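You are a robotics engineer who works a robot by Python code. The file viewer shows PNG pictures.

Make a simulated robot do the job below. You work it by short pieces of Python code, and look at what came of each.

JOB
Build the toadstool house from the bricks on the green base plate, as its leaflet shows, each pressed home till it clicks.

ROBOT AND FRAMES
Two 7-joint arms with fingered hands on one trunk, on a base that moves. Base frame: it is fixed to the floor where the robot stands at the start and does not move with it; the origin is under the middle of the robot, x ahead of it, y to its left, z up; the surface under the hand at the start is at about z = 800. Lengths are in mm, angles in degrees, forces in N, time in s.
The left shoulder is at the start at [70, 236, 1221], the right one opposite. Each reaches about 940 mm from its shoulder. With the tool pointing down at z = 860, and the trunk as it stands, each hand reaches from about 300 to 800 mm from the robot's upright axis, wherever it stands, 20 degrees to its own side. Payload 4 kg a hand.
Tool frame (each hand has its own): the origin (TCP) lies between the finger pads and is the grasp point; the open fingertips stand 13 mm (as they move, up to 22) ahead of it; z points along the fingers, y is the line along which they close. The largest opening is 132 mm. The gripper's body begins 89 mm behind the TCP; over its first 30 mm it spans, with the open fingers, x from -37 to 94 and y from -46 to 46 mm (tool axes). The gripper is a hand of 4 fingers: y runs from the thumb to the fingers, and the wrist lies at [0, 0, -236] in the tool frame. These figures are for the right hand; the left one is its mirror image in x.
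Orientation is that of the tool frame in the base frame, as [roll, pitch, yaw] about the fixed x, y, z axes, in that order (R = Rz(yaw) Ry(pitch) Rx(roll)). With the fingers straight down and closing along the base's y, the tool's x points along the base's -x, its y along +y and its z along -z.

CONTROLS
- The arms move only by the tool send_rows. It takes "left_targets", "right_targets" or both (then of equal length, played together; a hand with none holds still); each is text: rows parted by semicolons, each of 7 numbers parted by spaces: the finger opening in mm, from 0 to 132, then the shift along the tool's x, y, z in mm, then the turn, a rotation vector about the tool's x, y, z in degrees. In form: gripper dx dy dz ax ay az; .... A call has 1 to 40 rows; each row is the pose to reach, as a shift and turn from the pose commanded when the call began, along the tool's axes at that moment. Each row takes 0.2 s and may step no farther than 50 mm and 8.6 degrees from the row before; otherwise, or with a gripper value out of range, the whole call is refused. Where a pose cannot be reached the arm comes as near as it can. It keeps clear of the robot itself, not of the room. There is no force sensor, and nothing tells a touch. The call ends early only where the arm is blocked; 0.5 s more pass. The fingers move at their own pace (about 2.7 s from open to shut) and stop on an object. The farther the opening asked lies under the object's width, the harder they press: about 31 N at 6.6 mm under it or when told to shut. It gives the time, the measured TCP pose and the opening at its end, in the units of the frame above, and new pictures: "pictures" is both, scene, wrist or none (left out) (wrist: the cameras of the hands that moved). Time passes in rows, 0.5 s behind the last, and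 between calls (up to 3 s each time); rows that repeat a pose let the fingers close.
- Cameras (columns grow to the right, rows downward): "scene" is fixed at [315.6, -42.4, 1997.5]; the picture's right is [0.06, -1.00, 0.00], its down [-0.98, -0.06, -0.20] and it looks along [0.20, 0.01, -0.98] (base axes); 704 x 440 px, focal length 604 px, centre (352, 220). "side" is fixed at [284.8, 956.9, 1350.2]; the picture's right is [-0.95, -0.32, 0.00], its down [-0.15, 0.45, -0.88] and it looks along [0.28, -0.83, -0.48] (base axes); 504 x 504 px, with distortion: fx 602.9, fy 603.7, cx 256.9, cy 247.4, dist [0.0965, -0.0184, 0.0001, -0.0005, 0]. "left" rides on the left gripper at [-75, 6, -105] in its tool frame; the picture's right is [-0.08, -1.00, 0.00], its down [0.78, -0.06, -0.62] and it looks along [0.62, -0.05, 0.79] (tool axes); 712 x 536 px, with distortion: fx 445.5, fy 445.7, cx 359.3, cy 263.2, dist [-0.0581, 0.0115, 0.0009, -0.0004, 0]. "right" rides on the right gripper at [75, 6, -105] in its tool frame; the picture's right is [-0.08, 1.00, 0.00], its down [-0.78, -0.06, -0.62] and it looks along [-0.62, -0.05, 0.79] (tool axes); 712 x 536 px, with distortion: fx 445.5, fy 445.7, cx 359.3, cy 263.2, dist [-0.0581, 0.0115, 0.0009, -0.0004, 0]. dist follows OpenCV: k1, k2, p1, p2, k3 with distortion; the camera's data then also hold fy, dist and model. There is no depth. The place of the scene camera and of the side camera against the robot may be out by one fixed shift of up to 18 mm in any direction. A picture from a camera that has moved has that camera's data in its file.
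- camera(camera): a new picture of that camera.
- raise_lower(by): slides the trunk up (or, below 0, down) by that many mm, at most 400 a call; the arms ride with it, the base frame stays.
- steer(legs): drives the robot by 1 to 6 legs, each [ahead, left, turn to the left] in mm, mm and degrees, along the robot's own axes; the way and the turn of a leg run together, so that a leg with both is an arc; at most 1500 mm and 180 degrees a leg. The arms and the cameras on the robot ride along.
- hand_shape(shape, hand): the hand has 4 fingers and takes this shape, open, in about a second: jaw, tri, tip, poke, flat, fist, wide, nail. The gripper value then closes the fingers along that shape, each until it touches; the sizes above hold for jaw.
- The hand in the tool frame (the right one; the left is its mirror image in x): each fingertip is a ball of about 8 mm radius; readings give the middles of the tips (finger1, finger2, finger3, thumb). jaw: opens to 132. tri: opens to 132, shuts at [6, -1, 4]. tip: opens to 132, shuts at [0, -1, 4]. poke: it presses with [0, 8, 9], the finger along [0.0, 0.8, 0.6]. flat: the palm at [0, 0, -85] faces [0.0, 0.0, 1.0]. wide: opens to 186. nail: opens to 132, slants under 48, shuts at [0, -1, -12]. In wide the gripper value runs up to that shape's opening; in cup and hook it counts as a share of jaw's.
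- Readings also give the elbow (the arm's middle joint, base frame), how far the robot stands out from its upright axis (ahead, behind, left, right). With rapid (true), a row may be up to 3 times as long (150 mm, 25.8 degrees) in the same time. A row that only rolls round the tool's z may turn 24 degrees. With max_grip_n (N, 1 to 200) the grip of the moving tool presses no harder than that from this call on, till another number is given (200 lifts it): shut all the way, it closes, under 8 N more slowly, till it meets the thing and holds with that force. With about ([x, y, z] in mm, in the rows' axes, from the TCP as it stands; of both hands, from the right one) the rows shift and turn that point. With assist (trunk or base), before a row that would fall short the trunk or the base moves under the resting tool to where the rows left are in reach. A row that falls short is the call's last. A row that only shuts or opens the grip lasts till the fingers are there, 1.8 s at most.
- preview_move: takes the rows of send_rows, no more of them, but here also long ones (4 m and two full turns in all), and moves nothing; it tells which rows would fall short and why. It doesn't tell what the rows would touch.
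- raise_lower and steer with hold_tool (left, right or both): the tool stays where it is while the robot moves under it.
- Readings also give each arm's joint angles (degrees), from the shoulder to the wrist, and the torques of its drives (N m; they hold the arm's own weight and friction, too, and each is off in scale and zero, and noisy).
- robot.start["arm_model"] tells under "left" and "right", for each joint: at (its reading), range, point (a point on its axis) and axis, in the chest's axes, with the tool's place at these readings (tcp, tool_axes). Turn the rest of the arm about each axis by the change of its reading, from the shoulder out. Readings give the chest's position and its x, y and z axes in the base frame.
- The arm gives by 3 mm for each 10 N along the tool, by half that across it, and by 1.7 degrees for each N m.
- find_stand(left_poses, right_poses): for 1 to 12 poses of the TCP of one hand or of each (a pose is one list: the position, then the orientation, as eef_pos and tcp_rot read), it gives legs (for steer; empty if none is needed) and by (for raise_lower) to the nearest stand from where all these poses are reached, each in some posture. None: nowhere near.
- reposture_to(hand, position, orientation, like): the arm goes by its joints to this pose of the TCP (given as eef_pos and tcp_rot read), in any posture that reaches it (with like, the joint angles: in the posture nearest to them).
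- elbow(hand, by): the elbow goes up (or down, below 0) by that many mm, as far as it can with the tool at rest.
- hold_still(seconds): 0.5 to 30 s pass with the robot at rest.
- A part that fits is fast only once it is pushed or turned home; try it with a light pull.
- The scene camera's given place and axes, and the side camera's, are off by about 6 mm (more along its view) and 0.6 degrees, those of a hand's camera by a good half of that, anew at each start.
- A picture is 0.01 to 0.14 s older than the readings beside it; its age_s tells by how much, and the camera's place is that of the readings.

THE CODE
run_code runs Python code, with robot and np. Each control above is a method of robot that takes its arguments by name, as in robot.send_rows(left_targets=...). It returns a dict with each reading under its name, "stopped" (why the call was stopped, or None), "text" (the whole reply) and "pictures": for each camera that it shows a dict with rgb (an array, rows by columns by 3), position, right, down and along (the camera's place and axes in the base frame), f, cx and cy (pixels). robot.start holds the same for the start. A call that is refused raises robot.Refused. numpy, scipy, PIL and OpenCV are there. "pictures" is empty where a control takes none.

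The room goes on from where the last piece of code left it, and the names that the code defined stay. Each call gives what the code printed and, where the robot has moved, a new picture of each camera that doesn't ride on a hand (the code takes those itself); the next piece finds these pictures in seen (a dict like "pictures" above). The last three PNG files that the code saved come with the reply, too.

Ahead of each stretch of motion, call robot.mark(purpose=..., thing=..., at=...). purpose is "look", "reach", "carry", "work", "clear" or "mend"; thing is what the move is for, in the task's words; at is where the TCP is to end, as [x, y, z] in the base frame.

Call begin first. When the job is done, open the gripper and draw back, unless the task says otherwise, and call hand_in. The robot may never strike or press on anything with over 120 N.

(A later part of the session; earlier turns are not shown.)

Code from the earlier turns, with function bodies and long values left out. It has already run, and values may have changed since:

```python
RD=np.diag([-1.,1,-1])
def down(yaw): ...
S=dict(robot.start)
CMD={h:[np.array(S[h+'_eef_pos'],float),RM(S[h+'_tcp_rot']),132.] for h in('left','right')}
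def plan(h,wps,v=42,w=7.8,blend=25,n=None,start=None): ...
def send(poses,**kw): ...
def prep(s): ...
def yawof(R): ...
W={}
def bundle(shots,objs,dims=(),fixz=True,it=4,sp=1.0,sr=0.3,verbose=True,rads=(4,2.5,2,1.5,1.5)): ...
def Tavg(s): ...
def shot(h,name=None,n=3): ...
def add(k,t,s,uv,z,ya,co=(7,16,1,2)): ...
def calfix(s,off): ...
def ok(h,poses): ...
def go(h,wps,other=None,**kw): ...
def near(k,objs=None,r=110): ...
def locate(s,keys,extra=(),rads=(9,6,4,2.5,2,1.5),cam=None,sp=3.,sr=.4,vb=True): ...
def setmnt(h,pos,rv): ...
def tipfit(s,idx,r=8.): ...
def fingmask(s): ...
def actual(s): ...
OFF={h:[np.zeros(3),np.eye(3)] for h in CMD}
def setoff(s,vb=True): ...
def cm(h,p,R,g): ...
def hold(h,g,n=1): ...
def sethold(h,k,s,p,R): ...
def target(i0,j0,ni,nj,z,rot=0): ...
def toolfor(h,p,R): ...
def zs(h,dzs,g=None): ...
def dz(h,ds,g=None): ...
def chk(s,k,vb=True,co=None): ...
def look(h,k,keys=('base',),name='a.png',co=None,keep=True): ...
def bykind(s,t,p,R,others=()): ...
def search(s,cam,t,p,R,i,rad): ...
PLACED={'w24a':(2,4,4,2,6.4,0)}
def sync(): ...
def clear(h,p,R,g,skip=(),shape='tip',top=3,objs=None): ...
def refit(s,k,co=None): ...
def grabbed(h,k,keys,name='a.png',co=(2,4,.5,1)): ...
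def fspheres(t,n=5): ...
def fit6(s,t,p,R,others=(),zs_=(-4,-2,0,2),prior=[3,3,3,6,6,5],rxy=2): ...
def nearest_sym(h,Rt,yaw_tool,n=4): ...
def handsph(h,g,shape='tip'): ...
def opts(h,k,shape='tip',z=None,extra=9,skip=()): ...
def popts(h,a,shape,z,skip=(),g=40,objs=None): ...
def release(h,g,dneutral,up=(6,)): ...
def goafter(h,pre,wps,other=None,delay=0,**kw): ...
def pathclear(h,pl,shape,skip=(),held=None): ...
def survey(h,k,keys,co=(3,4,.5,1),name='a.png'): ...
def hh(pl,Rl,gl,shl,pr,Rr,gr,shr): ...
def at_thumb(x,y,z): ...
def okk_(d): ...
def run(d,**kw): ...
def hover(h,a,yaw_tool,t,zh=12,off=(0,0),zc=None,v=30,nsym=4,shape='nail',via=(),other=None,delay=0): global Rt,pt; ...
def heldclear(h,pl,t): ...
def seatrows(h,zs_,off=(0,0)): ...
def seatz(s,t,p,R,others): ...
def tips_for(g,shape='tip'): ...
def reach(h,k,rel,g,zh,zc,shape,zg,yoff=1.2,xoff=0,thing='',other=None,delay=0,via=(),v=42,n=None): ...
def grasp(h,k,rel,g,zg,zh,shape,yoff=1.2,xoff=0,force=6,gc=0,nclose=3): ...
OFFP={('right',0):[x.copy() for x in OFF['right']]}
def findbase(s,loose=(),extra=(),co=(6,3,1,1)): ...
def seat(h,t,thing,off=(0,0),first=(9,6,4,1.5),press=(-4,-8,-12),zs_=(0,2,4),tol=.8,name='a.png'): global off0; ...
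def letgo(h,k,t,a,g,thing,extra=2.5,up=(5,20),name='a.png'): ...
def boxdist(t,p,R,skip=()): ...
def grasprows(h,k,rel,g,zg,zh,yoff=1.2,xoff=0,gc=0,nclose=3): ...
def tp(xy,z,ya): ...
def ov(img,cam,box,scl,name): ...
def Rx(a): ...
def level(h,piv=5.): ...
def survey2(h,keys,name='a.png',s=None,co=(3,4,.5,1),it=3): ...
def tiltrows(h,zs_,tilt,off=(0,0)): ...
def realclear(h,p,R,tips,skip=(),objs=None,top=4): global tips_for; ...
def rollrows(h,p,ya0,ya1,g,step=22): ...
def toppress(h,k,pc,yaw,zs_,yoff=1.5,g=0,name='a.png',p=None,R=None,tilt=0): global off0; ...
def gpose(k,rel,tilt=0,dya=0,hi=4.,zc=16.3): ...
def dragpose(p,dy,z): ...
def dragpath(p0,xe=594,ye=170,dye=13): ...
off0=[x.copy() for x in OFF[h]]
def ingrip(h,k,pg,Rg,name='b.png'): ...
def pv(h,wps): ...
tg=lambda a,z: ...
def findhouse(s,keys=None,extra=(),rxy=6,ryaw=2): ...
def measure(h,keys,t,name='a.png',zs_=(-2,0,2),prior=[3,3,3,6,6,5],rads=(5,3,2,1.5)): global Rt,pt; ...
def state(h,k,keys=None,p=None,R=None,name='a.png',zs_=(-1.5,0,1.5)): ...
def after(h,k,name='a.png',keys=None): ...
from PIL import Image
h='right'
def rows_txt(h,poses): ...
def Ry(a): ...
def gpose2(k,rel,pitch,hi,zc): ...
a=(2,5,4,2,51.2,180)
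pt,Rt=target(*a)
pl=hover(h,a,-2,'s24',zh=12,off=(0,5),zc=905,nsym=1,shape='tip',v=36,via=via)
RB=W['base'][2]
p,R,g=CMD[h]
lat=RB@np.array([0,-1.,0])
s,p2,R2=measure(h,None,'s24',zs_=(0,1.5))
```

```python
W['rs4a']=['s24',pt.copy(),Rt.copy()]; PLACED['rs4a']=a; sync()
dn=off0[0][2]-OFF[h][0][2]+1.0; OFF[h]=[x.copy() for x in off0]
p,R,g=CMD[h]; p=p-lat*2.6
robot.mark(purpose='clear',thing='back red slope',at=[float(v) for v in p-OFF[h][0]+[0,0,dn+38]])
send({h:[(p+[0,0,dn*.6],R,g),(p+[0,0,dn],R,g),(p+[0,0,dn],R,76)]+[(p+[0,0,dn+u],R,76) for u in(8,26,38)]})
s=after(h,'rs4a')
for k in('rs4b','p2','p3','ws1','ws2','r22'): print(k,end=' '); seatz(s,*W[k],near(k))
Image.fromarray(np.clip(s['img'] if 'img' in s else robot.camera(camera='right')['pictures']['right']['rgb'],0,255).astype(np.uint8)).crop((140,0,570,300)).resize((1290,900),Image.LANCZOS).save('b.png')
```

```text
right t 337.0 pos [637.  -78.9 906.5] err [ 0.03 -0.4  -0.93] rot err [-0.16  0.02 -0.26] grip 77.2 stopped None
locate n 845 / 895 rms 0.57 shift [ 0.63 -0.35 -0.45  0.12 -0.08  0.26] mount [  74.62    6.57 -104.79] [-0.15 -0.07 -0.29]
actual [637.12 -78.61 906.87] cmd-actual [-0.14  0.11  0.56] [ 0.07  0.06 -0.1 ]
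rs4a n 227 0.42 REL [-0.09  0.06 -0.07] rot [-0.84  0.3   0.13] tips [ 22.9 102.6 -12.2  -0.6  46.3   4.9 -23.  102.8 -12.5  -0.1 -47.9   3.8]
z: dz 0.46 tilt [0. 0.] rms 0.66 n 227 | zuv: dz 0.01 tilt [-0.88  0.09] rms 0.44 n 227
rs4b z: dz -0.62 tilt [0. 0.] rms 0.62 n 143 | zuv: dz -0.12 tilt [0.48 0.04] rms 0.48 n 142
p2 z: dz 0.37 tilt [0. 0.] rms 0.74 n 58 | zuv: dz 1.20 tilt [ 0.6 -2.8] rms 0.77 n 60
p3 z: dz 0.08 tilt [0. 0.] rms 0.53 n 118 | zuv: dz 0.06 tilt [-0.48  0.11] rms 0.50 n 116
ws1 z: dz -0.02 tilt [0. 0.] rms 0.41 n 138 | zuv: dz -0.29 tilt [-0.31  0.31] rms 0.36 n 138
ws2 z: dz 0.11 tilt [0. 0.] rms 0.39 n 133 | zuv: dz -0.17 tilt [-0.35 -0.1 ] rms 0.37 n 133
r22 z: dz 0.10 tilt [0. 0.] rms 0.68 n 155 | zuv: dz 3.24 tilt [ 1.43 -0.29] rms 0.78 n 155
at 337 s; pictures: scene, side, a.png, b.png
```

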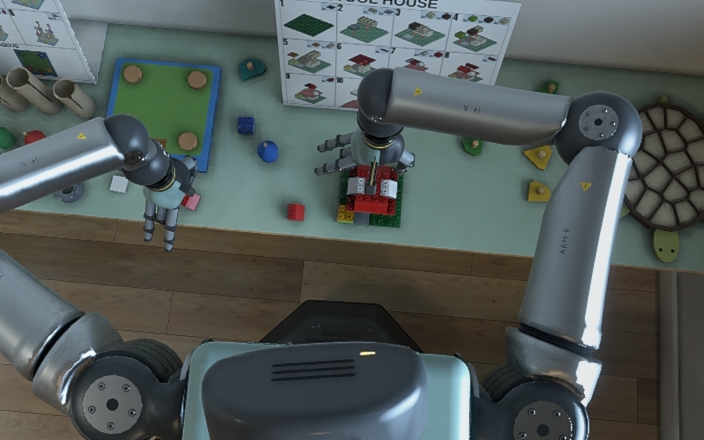

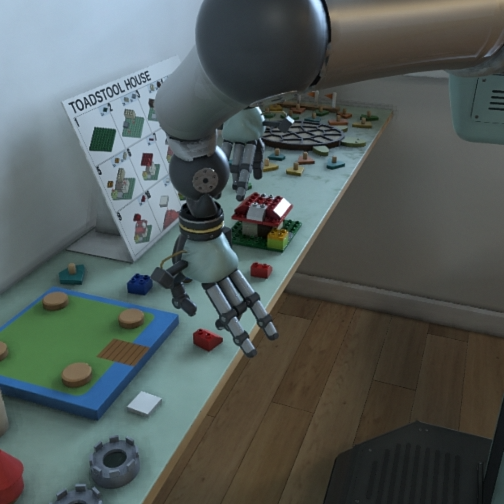

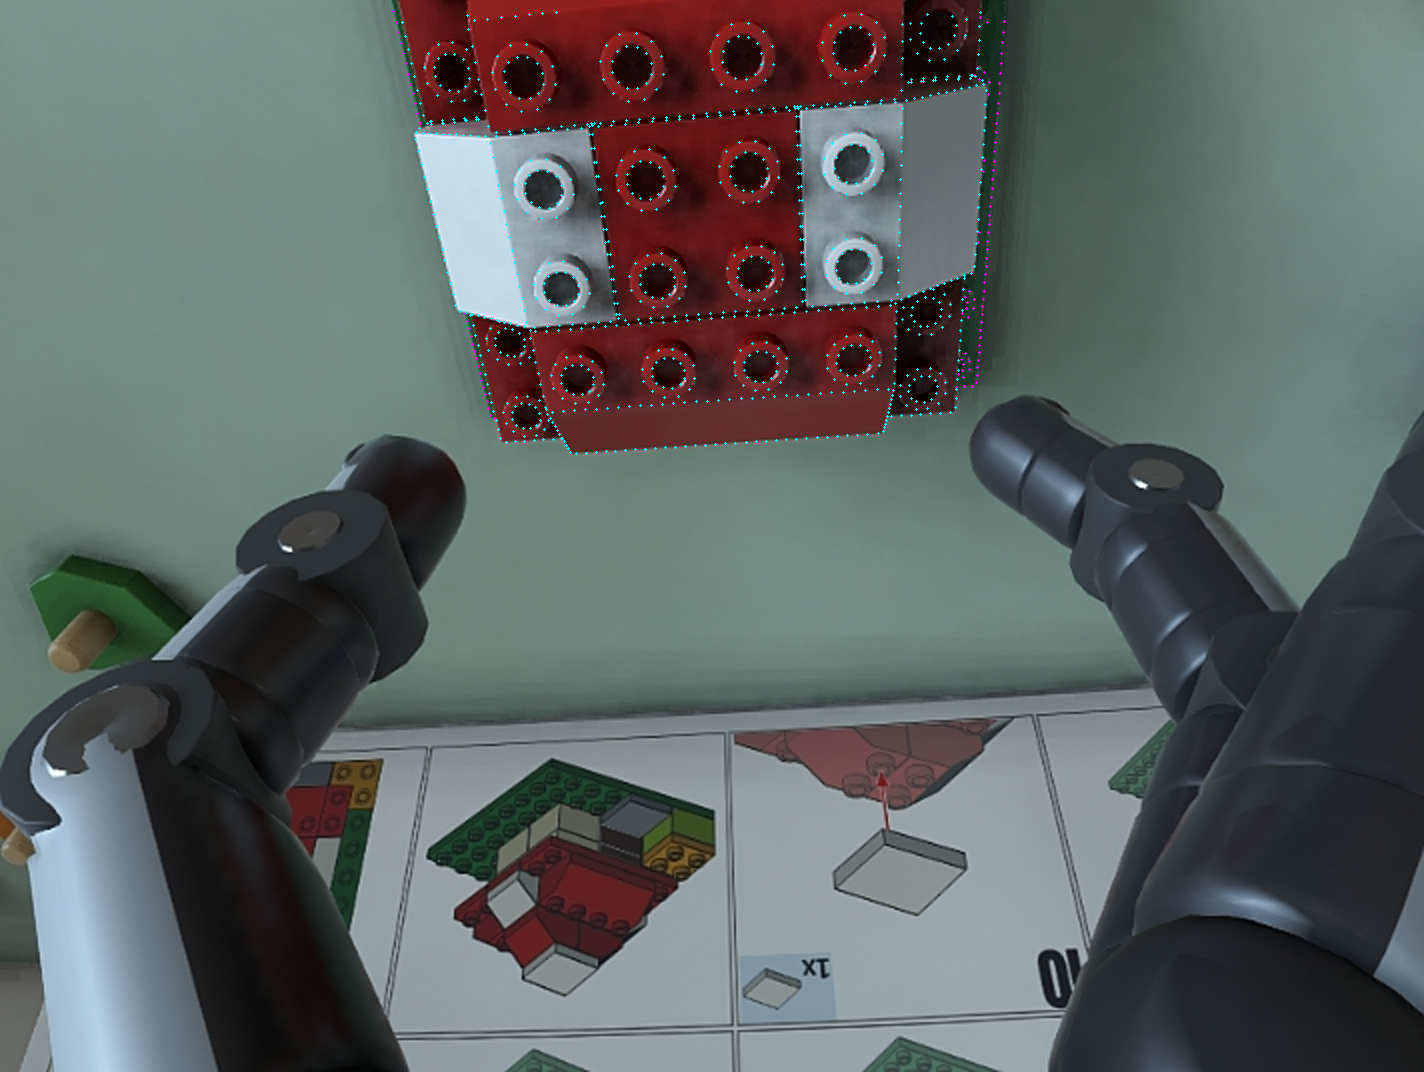

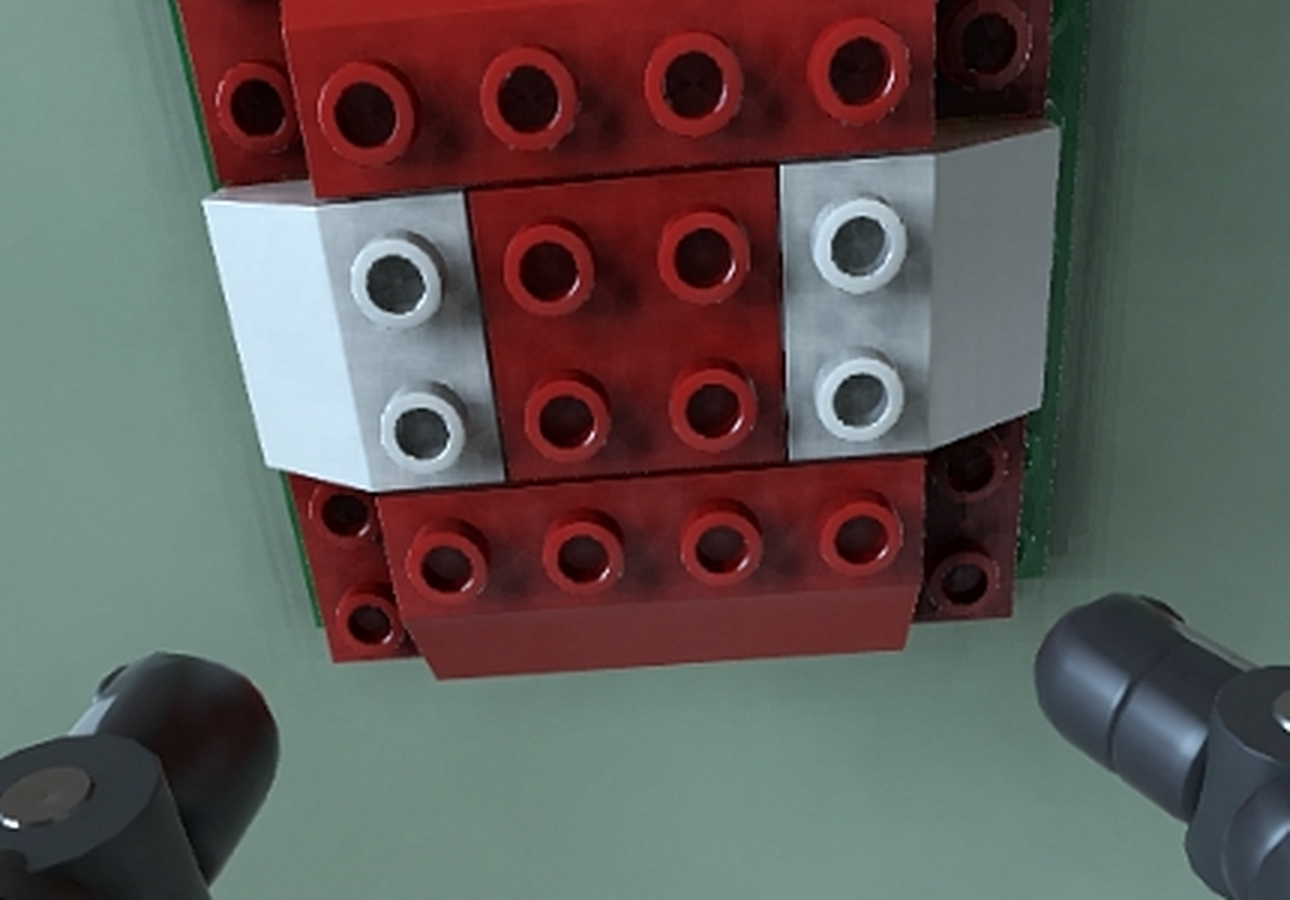

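```python
t_,pk,Rk=W['rs4a']; pc=pk+Rk@np.array([0,8.3,0]); ya=yawof(W['base'][2])+90
robot.mark(purpose='work',thing='press back red slope home',at=[float(pc[0]),float(pc[1]),887.])
Rh=down(ya); pq=pc+Rh@np.array([0,1.3,0]); off0=[x.copy() for x in OFF[h]]
R0=CMD[h][1]
pl=plan(h,[cm(h,np.r_[pq[:2],897],Rh,0)],n=8)
pl=[(p,R,0) for p,R,g in pl]+[cm(h,np.r_[pq[:2],z],Rh,0) for z in (894,890,885,880,876,874)]
run({h:pl},max_grip_n=15)
s,p2,R2=state(h,'rs4a'); print('force',round((off0[0][2]-OFF[h][0][2])/.3)); seatz(s,*W['rs4a'],near('rs4a')); seatz(s,*W['p3'],near('p3'))
```

```text
right t 339.9 pos [633.7 -77.3 887.8] err [ 1.82 -0.45 13.24] rot err [-1.27 -0.23 -0.33] grip 16.6 stopped None
locate n 783 / 831 rms 0.56 shift [-1.06 -0.29  0.46  0.2   0.07  0.26] mount [  76.35    6.57 -105.65] [-0.25  0.07 -0.28]
actual [632.25 -77.27 887.93] cmd-actual [ -0.37   0.42 -13.37] [ 1.1   0.15 -0.02]
rs4a n 80 0.53 REL [-0.17 -0.26  0.35] rot [-1.05  0.22  0.15] tips [ 22.9 102.6 -12.2   0.7  12.6   5.8 -23.  102.8 -12.5  -0.1 -19.4   2.4]
force 46
z: dz 0.72 tilt [0. 0.] rms 0.70 n 80 | zuv: dz 0.04 tilt [-0.9  -0.11] rms 0.53 n 82
z: dz 0.04 tilt [0. 0.] rms 0.57 n 55 | zuv: dz -0.23 tilt [-0.99  0.19] rms 0.58 n 55
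at 340 s; pictures: scene, side, a.png
```

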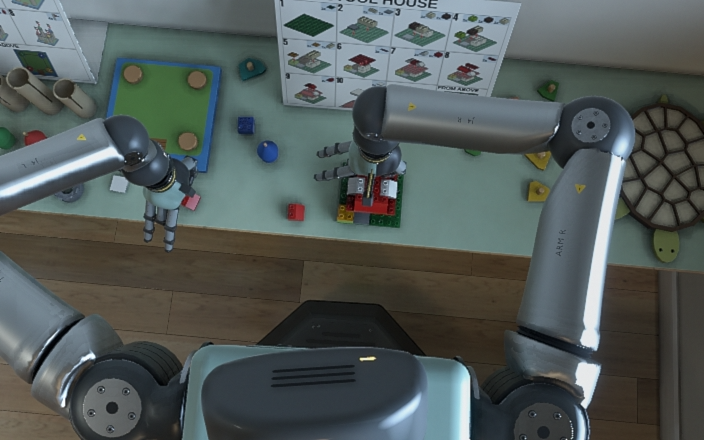

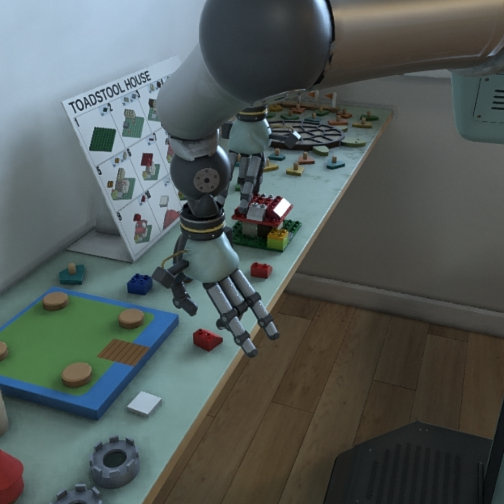

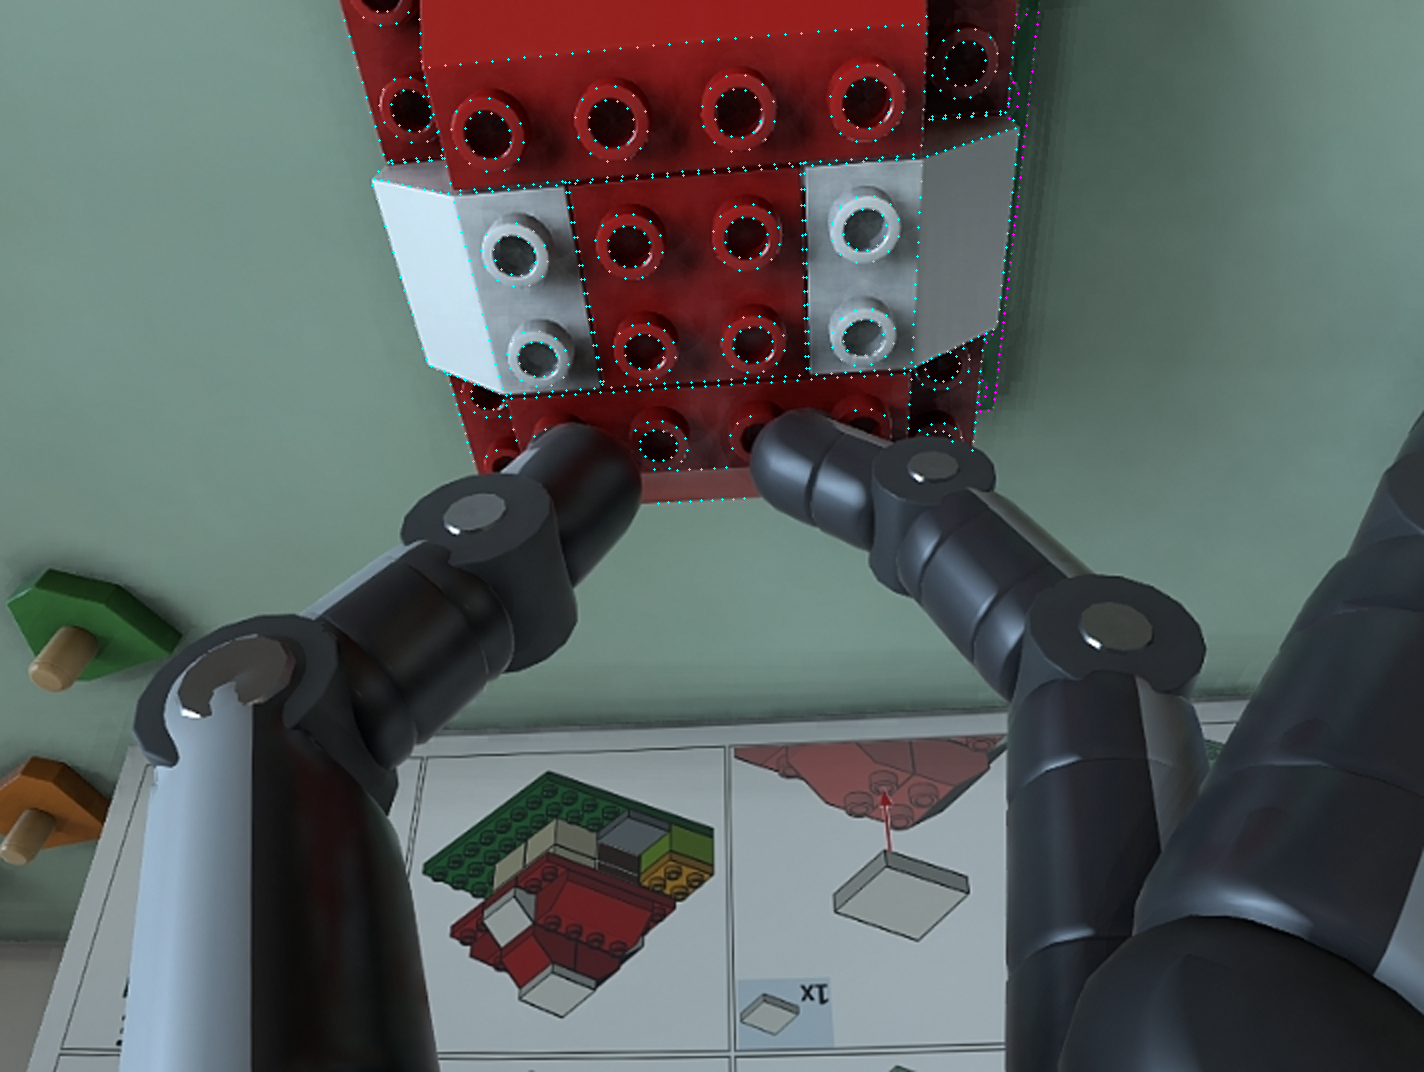

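```python
OFF['right']=[x.copy() for x in off0]
s=survey2('left',['rs2b'])
print(S['left_fingertips'], S['left_grip_width'])
print([np.round(x,1) for x in tips_for(32,'nail')])
```

```text
locate n 156 / 162 rms 0.34 shift [-0.01  0.08 -0.06 -0.04 -0.   -0.  ] mount [ -71.14    8.38 -100.22] [ 0.26 -0.31  0.1 ]
actual [572.38 293.63 841.27] cmd-actual [ 2.05  2.1  -0.27] [0.27 0.1  0.13]
rs2b [573.2 287.3 800. ] -19.7 moved [ 0.46 -3.19]
[[-22.1, 102.1, -9.8], [-0.1, 27.9, -10.1], [23.1, 102.1, -12.1], [-0.5, -29.9, -12.6]] 40.0
[array([23., 79.,  3.]), array([  0. ,  24.3, -11.5]), array([-23.,  79.,   3.]), array([  0. , -25.6, -11.5]), array([ 23., 103., -12.]), array([-23., 103., -12.])]
at 340 s; pictures: a.png
```

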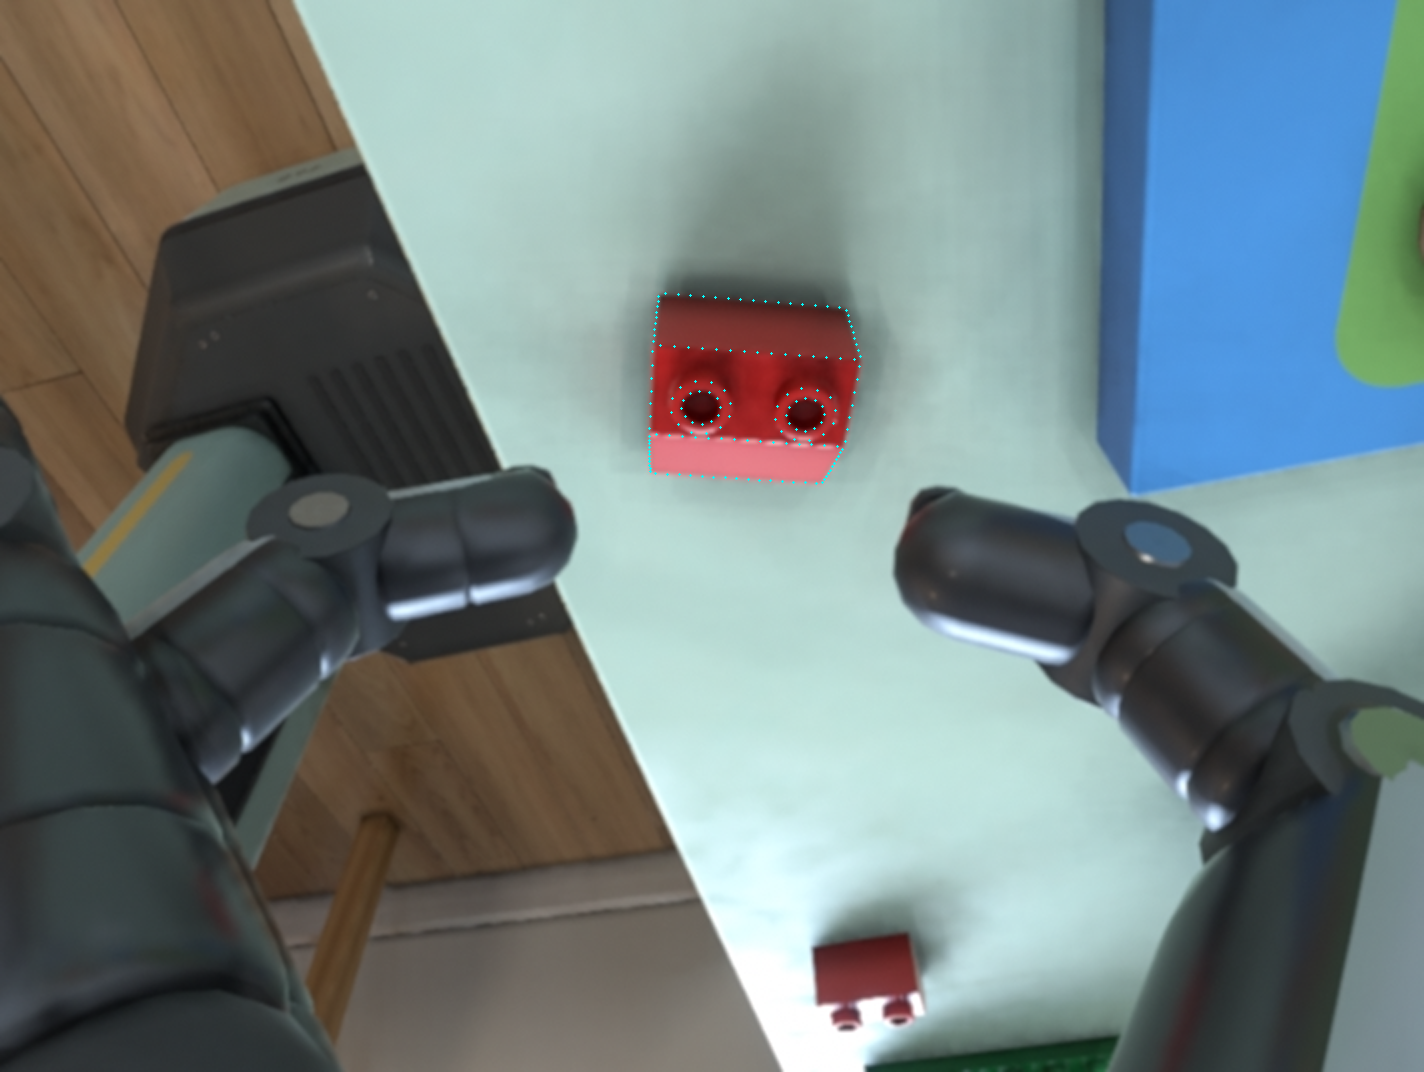

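```python
h='left'
t_,pk,Rk=W['rs2b']; Rg=down(yawof(Rk)+90); pg=pk+Rk@np.array([0,4.8,0])+Rg@np.array([0,1.3,0])+[0,0,13]
print(pg,clear(h,pg,Rg,41,skip=['rs2b'],shape='nail'))
p,R,g=CMD['right']
pr=[(p+[0,0,8],R,16),(p+[0,0,17],R,30)]
pr+=plan('right',[(p+[0,0,42],R,45),cm('right',[615,-190,935],down(45),80),cm('right',[595,-305,935],down(88),100)],start=pr[-1],v=40,blend=20)
pathclear('right',pr[2:],'tip')
plf=[cm(h,pg+[0,0,zz],Rg,41) for zz in (22,15,8,2,0)]; plf+=[(plf[-1][0],plf[-1][1],0)]*4
plf=hold(h,41,max(0,len(pr)-len(plf)))+plf
print(len(pr),len(plf))
robot.mark(purpose='reach',thing='small red slope for the right of the top',at=[float(v) for v in pg])
run({'left':plf,'right':pr})
s=ingrip(h,'rs2b',pg,Rg)
```

```text
[573.55 292.28 813.  ] [(13.9, 'castle', 'th'), (45.4, 'peg', 'th'), (100.5, 'wtile', 'f3')]
path clearance (21.2, 'rs4a', 'f2', array([632., -78., 909.]))
16 16
left t 344.2 pos [575.  293.7 813.6] err [-0.6  -0.68  0.87] rot err [-0.36 -0.07  0.17] grip 24.6 stopped None
right t 344.2 pos [ 595.8 -306.6  936.6] err [ 0.94 -1.71  1.04] rot err [-0.17 -0.16 -0.1 ] grip 99.7 stopped None
113 0.36 [575.64 287.67 799.44]
in hand [ 4.94 -1.76 13.9 ] tilt/yaw [  0.32   0.11 -90.36]
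[-23.2  88.3  -0.5   0.1  19.1 -12.2  23.1  92.8  -3.   -0.3 -24.1 -12.5]
at 344 s; pictures: scene, side, b.png
```

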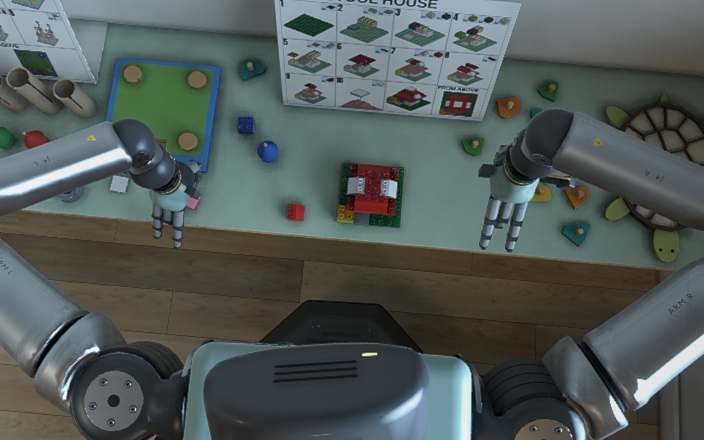

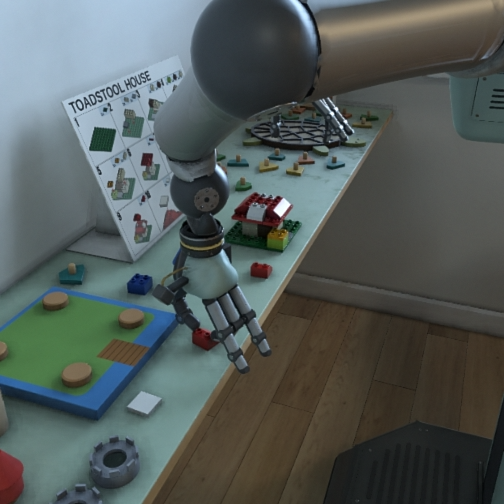

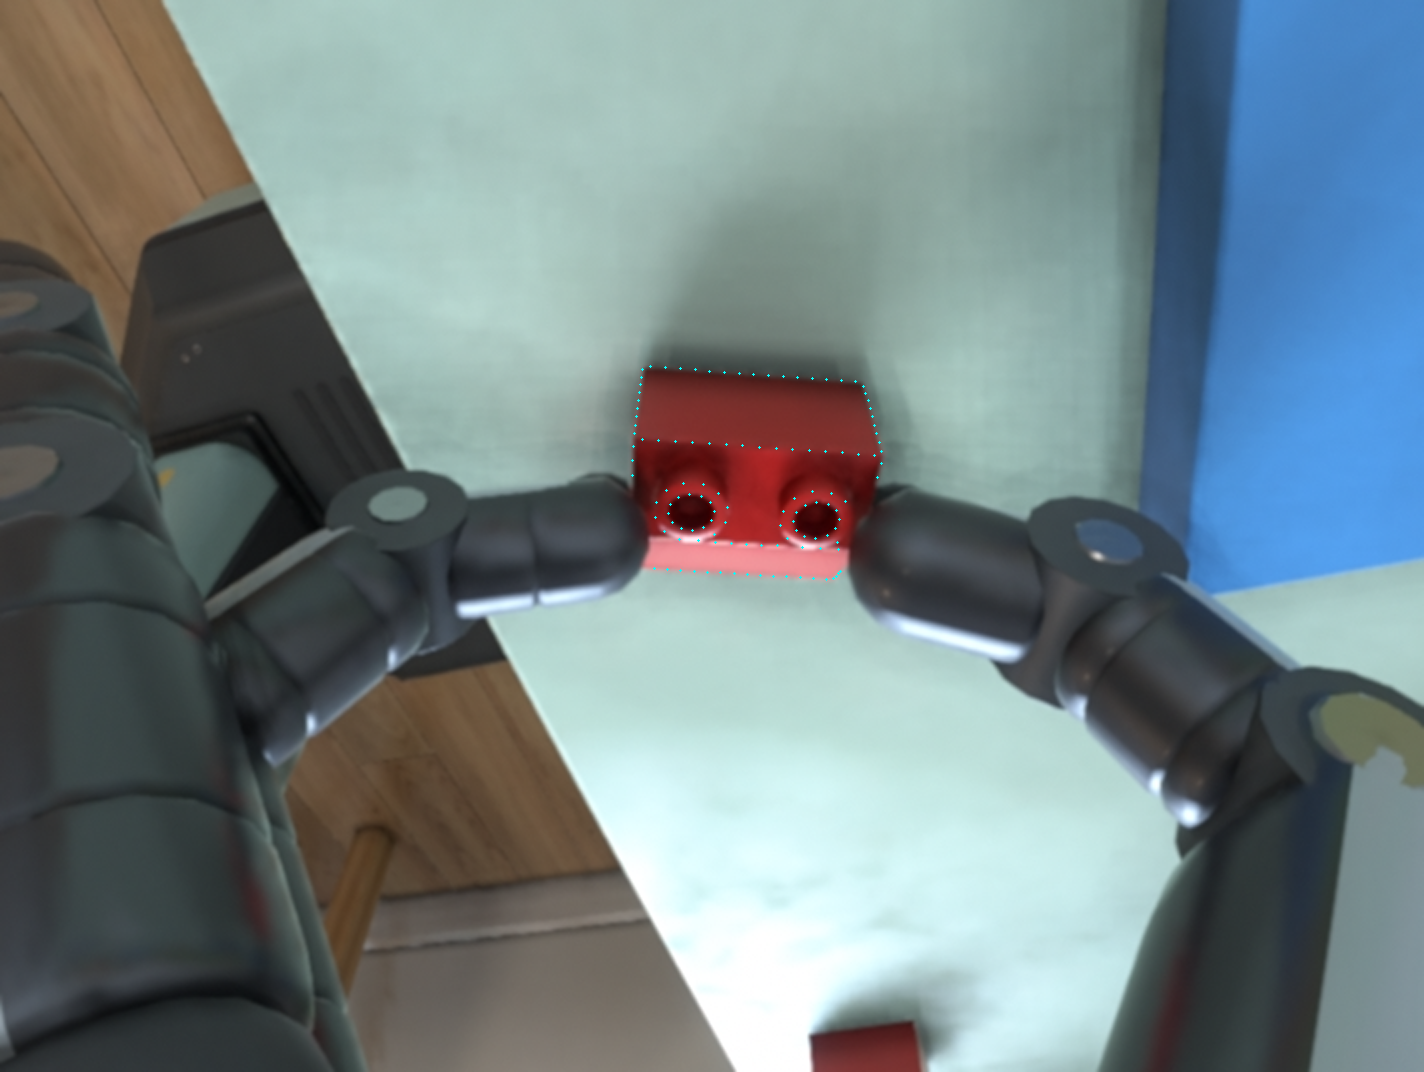

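```python
W.pop('rs2b')
a=(4,3,2,2,70.4,90)
OFF[h]=[OFFP[('left',90)][0]+[0.5,-0.5,0.5],OFFP[('left',90)][1].copy()]
pl=hover(h,a,88,'s22',zh=12,off=(0,0),zc=908,nsym=1,shape='nail',v=40)
robot.mark(purpose='carry',thing='small red slope for the right of the top',at=[float(v) for v in toolfor(h,pt,Rt)[0]])
ph,Rh=toolfor(h,pt,Rt); print('seated clearance',realclear(h,ph,Rh,S['left_fingertips']), hh(ph,Rh,30,'nail',CMD['right'][0],CMD['right'][1],100,'tip'))
print(len(pl))
run({h:pl})
s,p2,R2=measure(h,None,'s22')
```

```text
hover [606.22 -88.65 896.27] [-0.33  0.17 89.  ]
path clearance (23.4, 'rs4a', 'th', array([608., -88., 895.]))
held clearance (7.8, 'ws1', array([606., -89., 896.]))
seated clearance [(12.4, 'rs4a', 'th'), (13.7, 'rs4b', 'f2'), (14.5, 'r22', 'th'), (17.0, 'ws1', 'th')] (np.float64(120.5), 'body', 'body')
14
left t 348.1 pos [606.9 -88.9 896.4] err [-1.01 -0.42  1.41] rot err [-0.22 -0.24  0.09] grip 23.5 stopped None
locate n 700 / 743 rms 0.69 shift [-0.26  0.87  0.68 -0.08  0.09  0.24] mount [ -71.36    8.47 -100.59] [ 0.11 -0.38 -0.14]
actual [606.79 -88.05 896.33] cmd-actual [ 1.13 -0.43 -1.34] [ 0.28  0.19 -0.27]
fit 111 / 122 0.39
in hand [ 4.66 -1.93 14.61] tilt/yaw [  0.58  -1.13 -90.27]
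REL target [-0.88  0.8  11.37] rot [1.49 0.22 0.28] tips [-23.3  88.9  -0.4   0.1  19.1 -12.2  22.9  79.    2.6  -1.2 -23.6 -12. ]
at 348 s; pictures: scene, side, a.png
```

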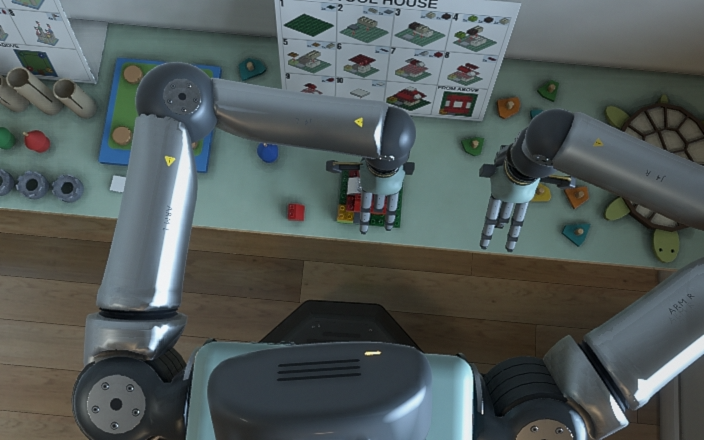

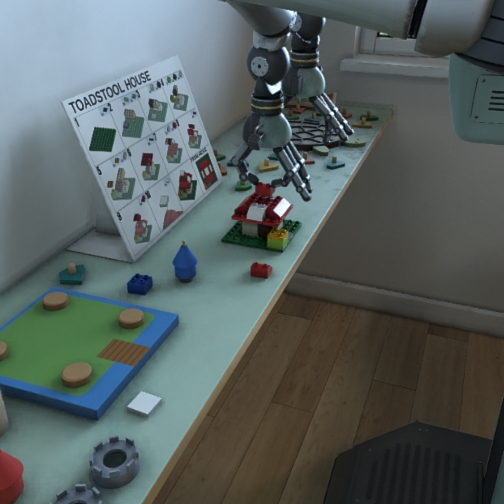

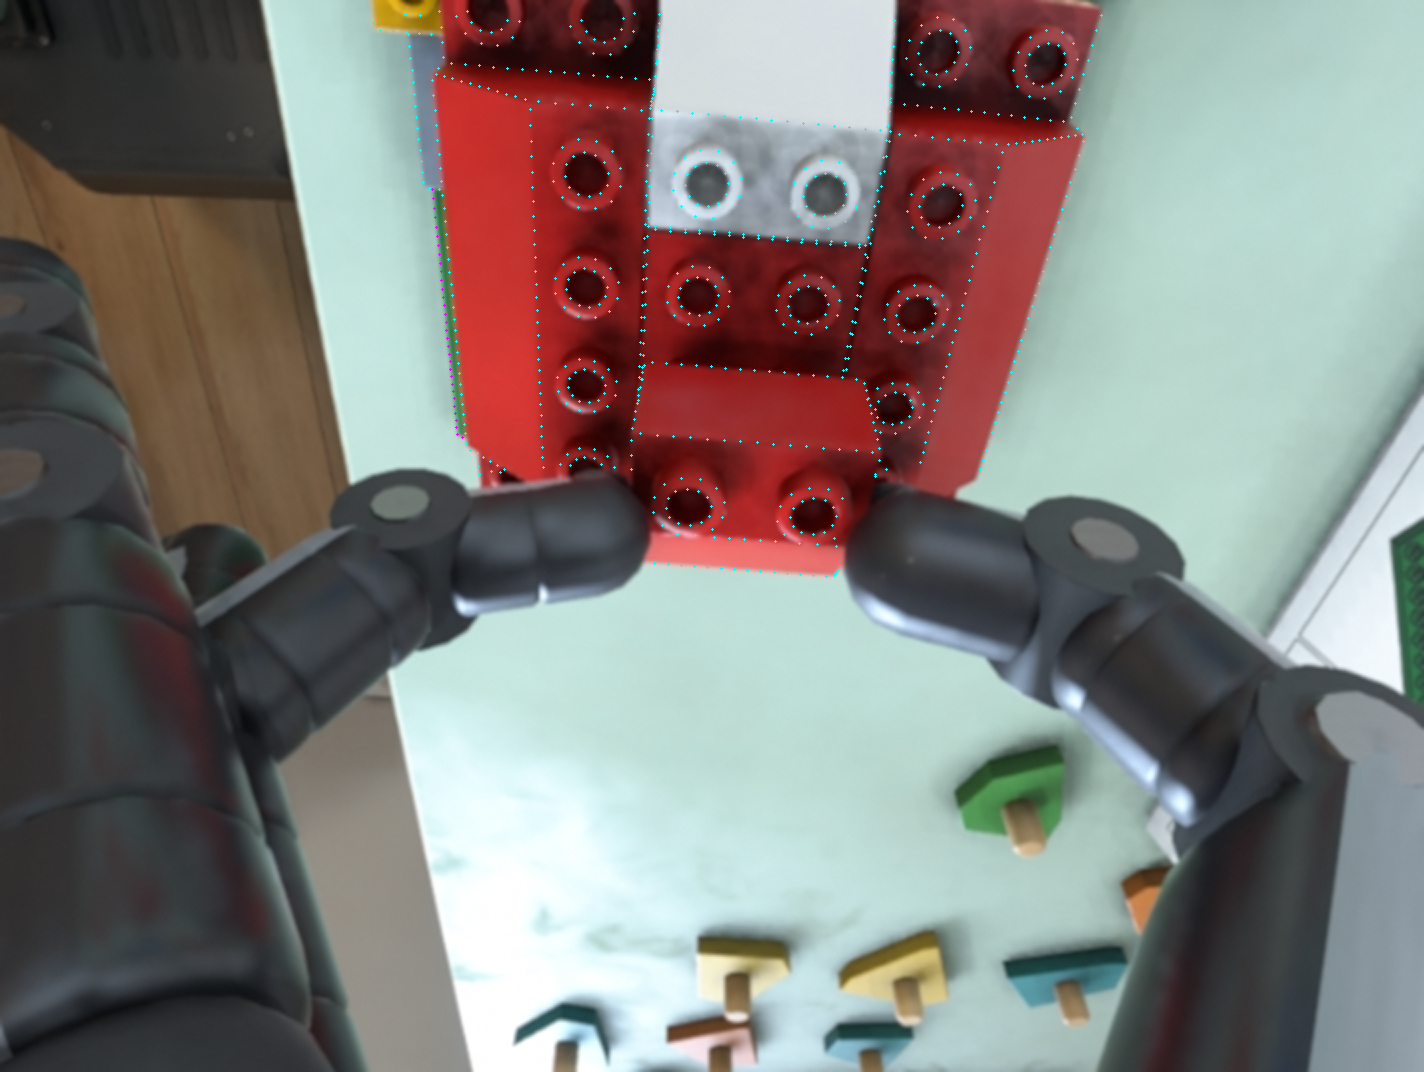

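```python
s,p2,R2=seat(h,'s22','right top slope',off=(0.1,0),first=(8,5.2,5.2,3.8,1.5),press=(-4,-8,-11.5,-14))
```

```text
left t 349.2 pos [606.8 -89.  887.9] err [-0.69  0.39  2.74] rot err [-0.21 -0.22 -0.04] grip 23.7 stopped None
locate n 655 / 721 rms 0.71 shift [-1.25  1.21  0.33  0.01  0.1   0.17] mount [ -71.67    9.49 -100.21] [ 0.1  -0.47 -0.07]
actual [606.22 -87.96 888.41] cmd-actual [ 1.28 -1.42 -3.25] [ 0.15  0.16 -0.03]
fit 107 / 122 0.39
in hand [ 4.85 -1.94 14.46] tilt/yaw [  0.24  -1.05 -90.11]
REL target [-0.72 -0.2   3.55] rot [-0.11 -0.21 -0.07] tips [-23.3  88.9  -0.4   0.1  19.1 -12.2  22.9  79.    2.6  -1.2 -23.6 -12. ]
force 6
left t 350.3 pos [606.9 -90.4 880.5] err [-0.59 -1.01  9.34] rot err [-0.32 -0.62 -0.14] grip 28.3 stopped None
locate n 628 / 694 rms 0.78 shift [-0.37  1.05  0.21  0.06  0.1   0.18] mount [ -71.54    8.6  -100.11] [ 0.1  -0.52 -0.08]
actual [606.55 -89.35 881.27] cmd-actual [  0.94  -0.03 -10.11] [ 0.24  0.48 -0.04]
fit 92 / 108 0.43
in hand [ 4.57 -1.53 11.5 ] tilt/yaw [  0.93  -0.77 -90.19]
REL target [ 0.37 -0.11 -0.61] rot [-0.08  0.41 -0.15] tips [-23.3  88.9  -0.4   0.4  20.  -13.2  22.9  79.    2.6   0.2 -24.  -14.1]
force 29
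z: dz -0.08 tilt [0. 0.] rms 0.71 n 93 | zuv: dz -0.23 tilt [0.27 0.6 ] rms 0.52 n 93
at 350 s; pictures: scene, side, a.png
```

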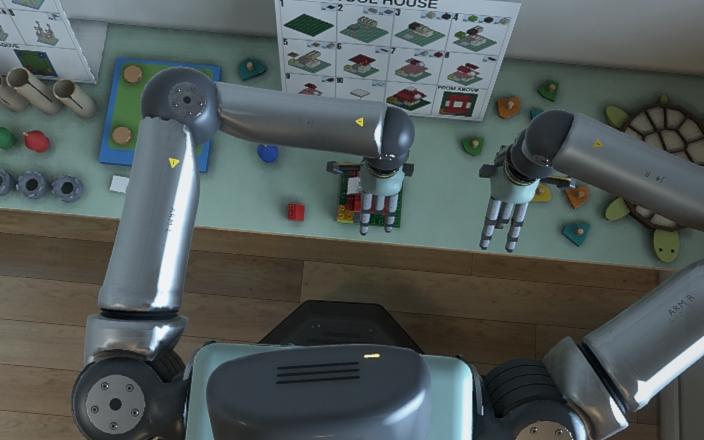

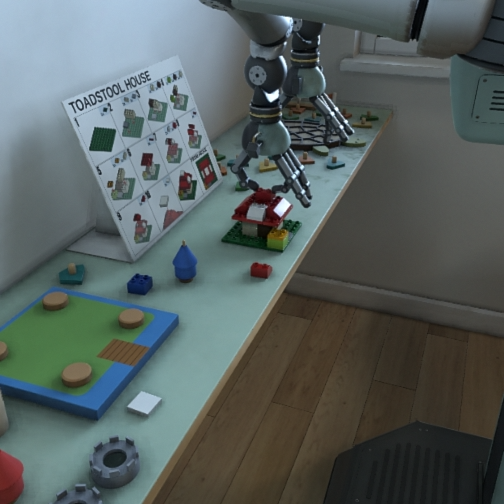

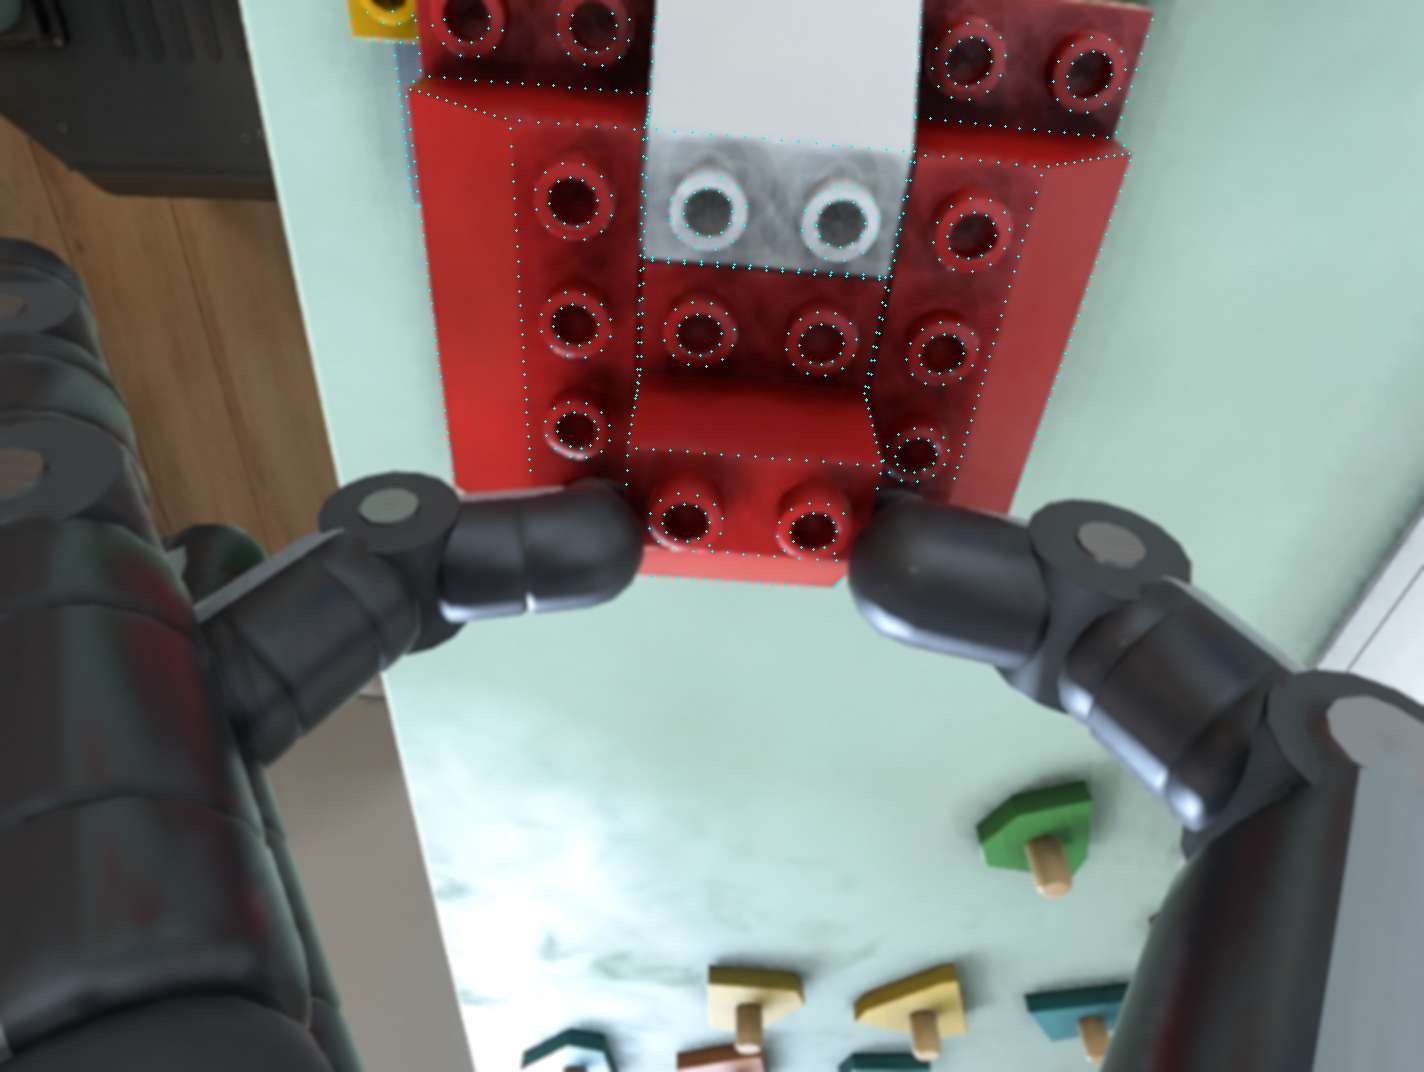

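```python
s=letgo(h,'rs2b','s22',a,42,'right top slope',extra=2.0,up=(8,22,34))
for k in('rs4a','rs4b','ws2'): print(k,end=' '); seatz(s,*W[k],near(k))
r=robot.camera(camera='right'); Image.fromarray(r['pictures']['right']['rgb']).resize((1424,1072),Image.LANCZOS).save('b.png')
```

```text
left t 353.0 pos [605.3 -89.4 918.1] err [-2.19 -0.01  2.17] rot err [-0.11 -0.23 -0.14] grip 40.5 stopped None
locate n 798 / 875 rms 0.66 shift [-0.73  0.62 -0.53 -0.11  0.04  0.25] mount [-71.1    8.93 -99.36] [ 0.16 -0.35 -0.14]
actual [605.33 -88.76 917.16] cmd-actual [ 2.16 -0.63 -1.23] [ 0.22  0.2  -0.05]
rs2b n 148 0.38 REL [ 0.04 -0.04 -0.31] rot [0.08 0.38 0.04] tips [-23.  101.7 -10.1   0.1  28.3 -11.3  22.7 100.7  -9.9   0.4 -30.4 -12.9]
z: dz -0.10 tilt [0. 0.] rms 0.48 n 148 | zuv: dz -0.26 tilt [0.23 0.4 ] rms 0.39 n 148
rs4a z: dz 0.06 tilt [0. 0.] rms 0.73 n 197 | zuv: dz -0.23 tilt [-0.86  0.12] rms 0.43 n 194
rs4b z: dz 0.18 tilt [0. 0.] rms 0.72 n 222 | zuv: dz -0.08 tilt [0.65 0.19] rms 0.57 n 216
ws2 z: dz -0.06 tilt [0. 0.] rms 0.34 n 100 | zuv: dz -0.36 tilt [-0.03  0.31] rms 0.31 n 100
at 353 s; pictures: scene, side, a.png, b.png
```

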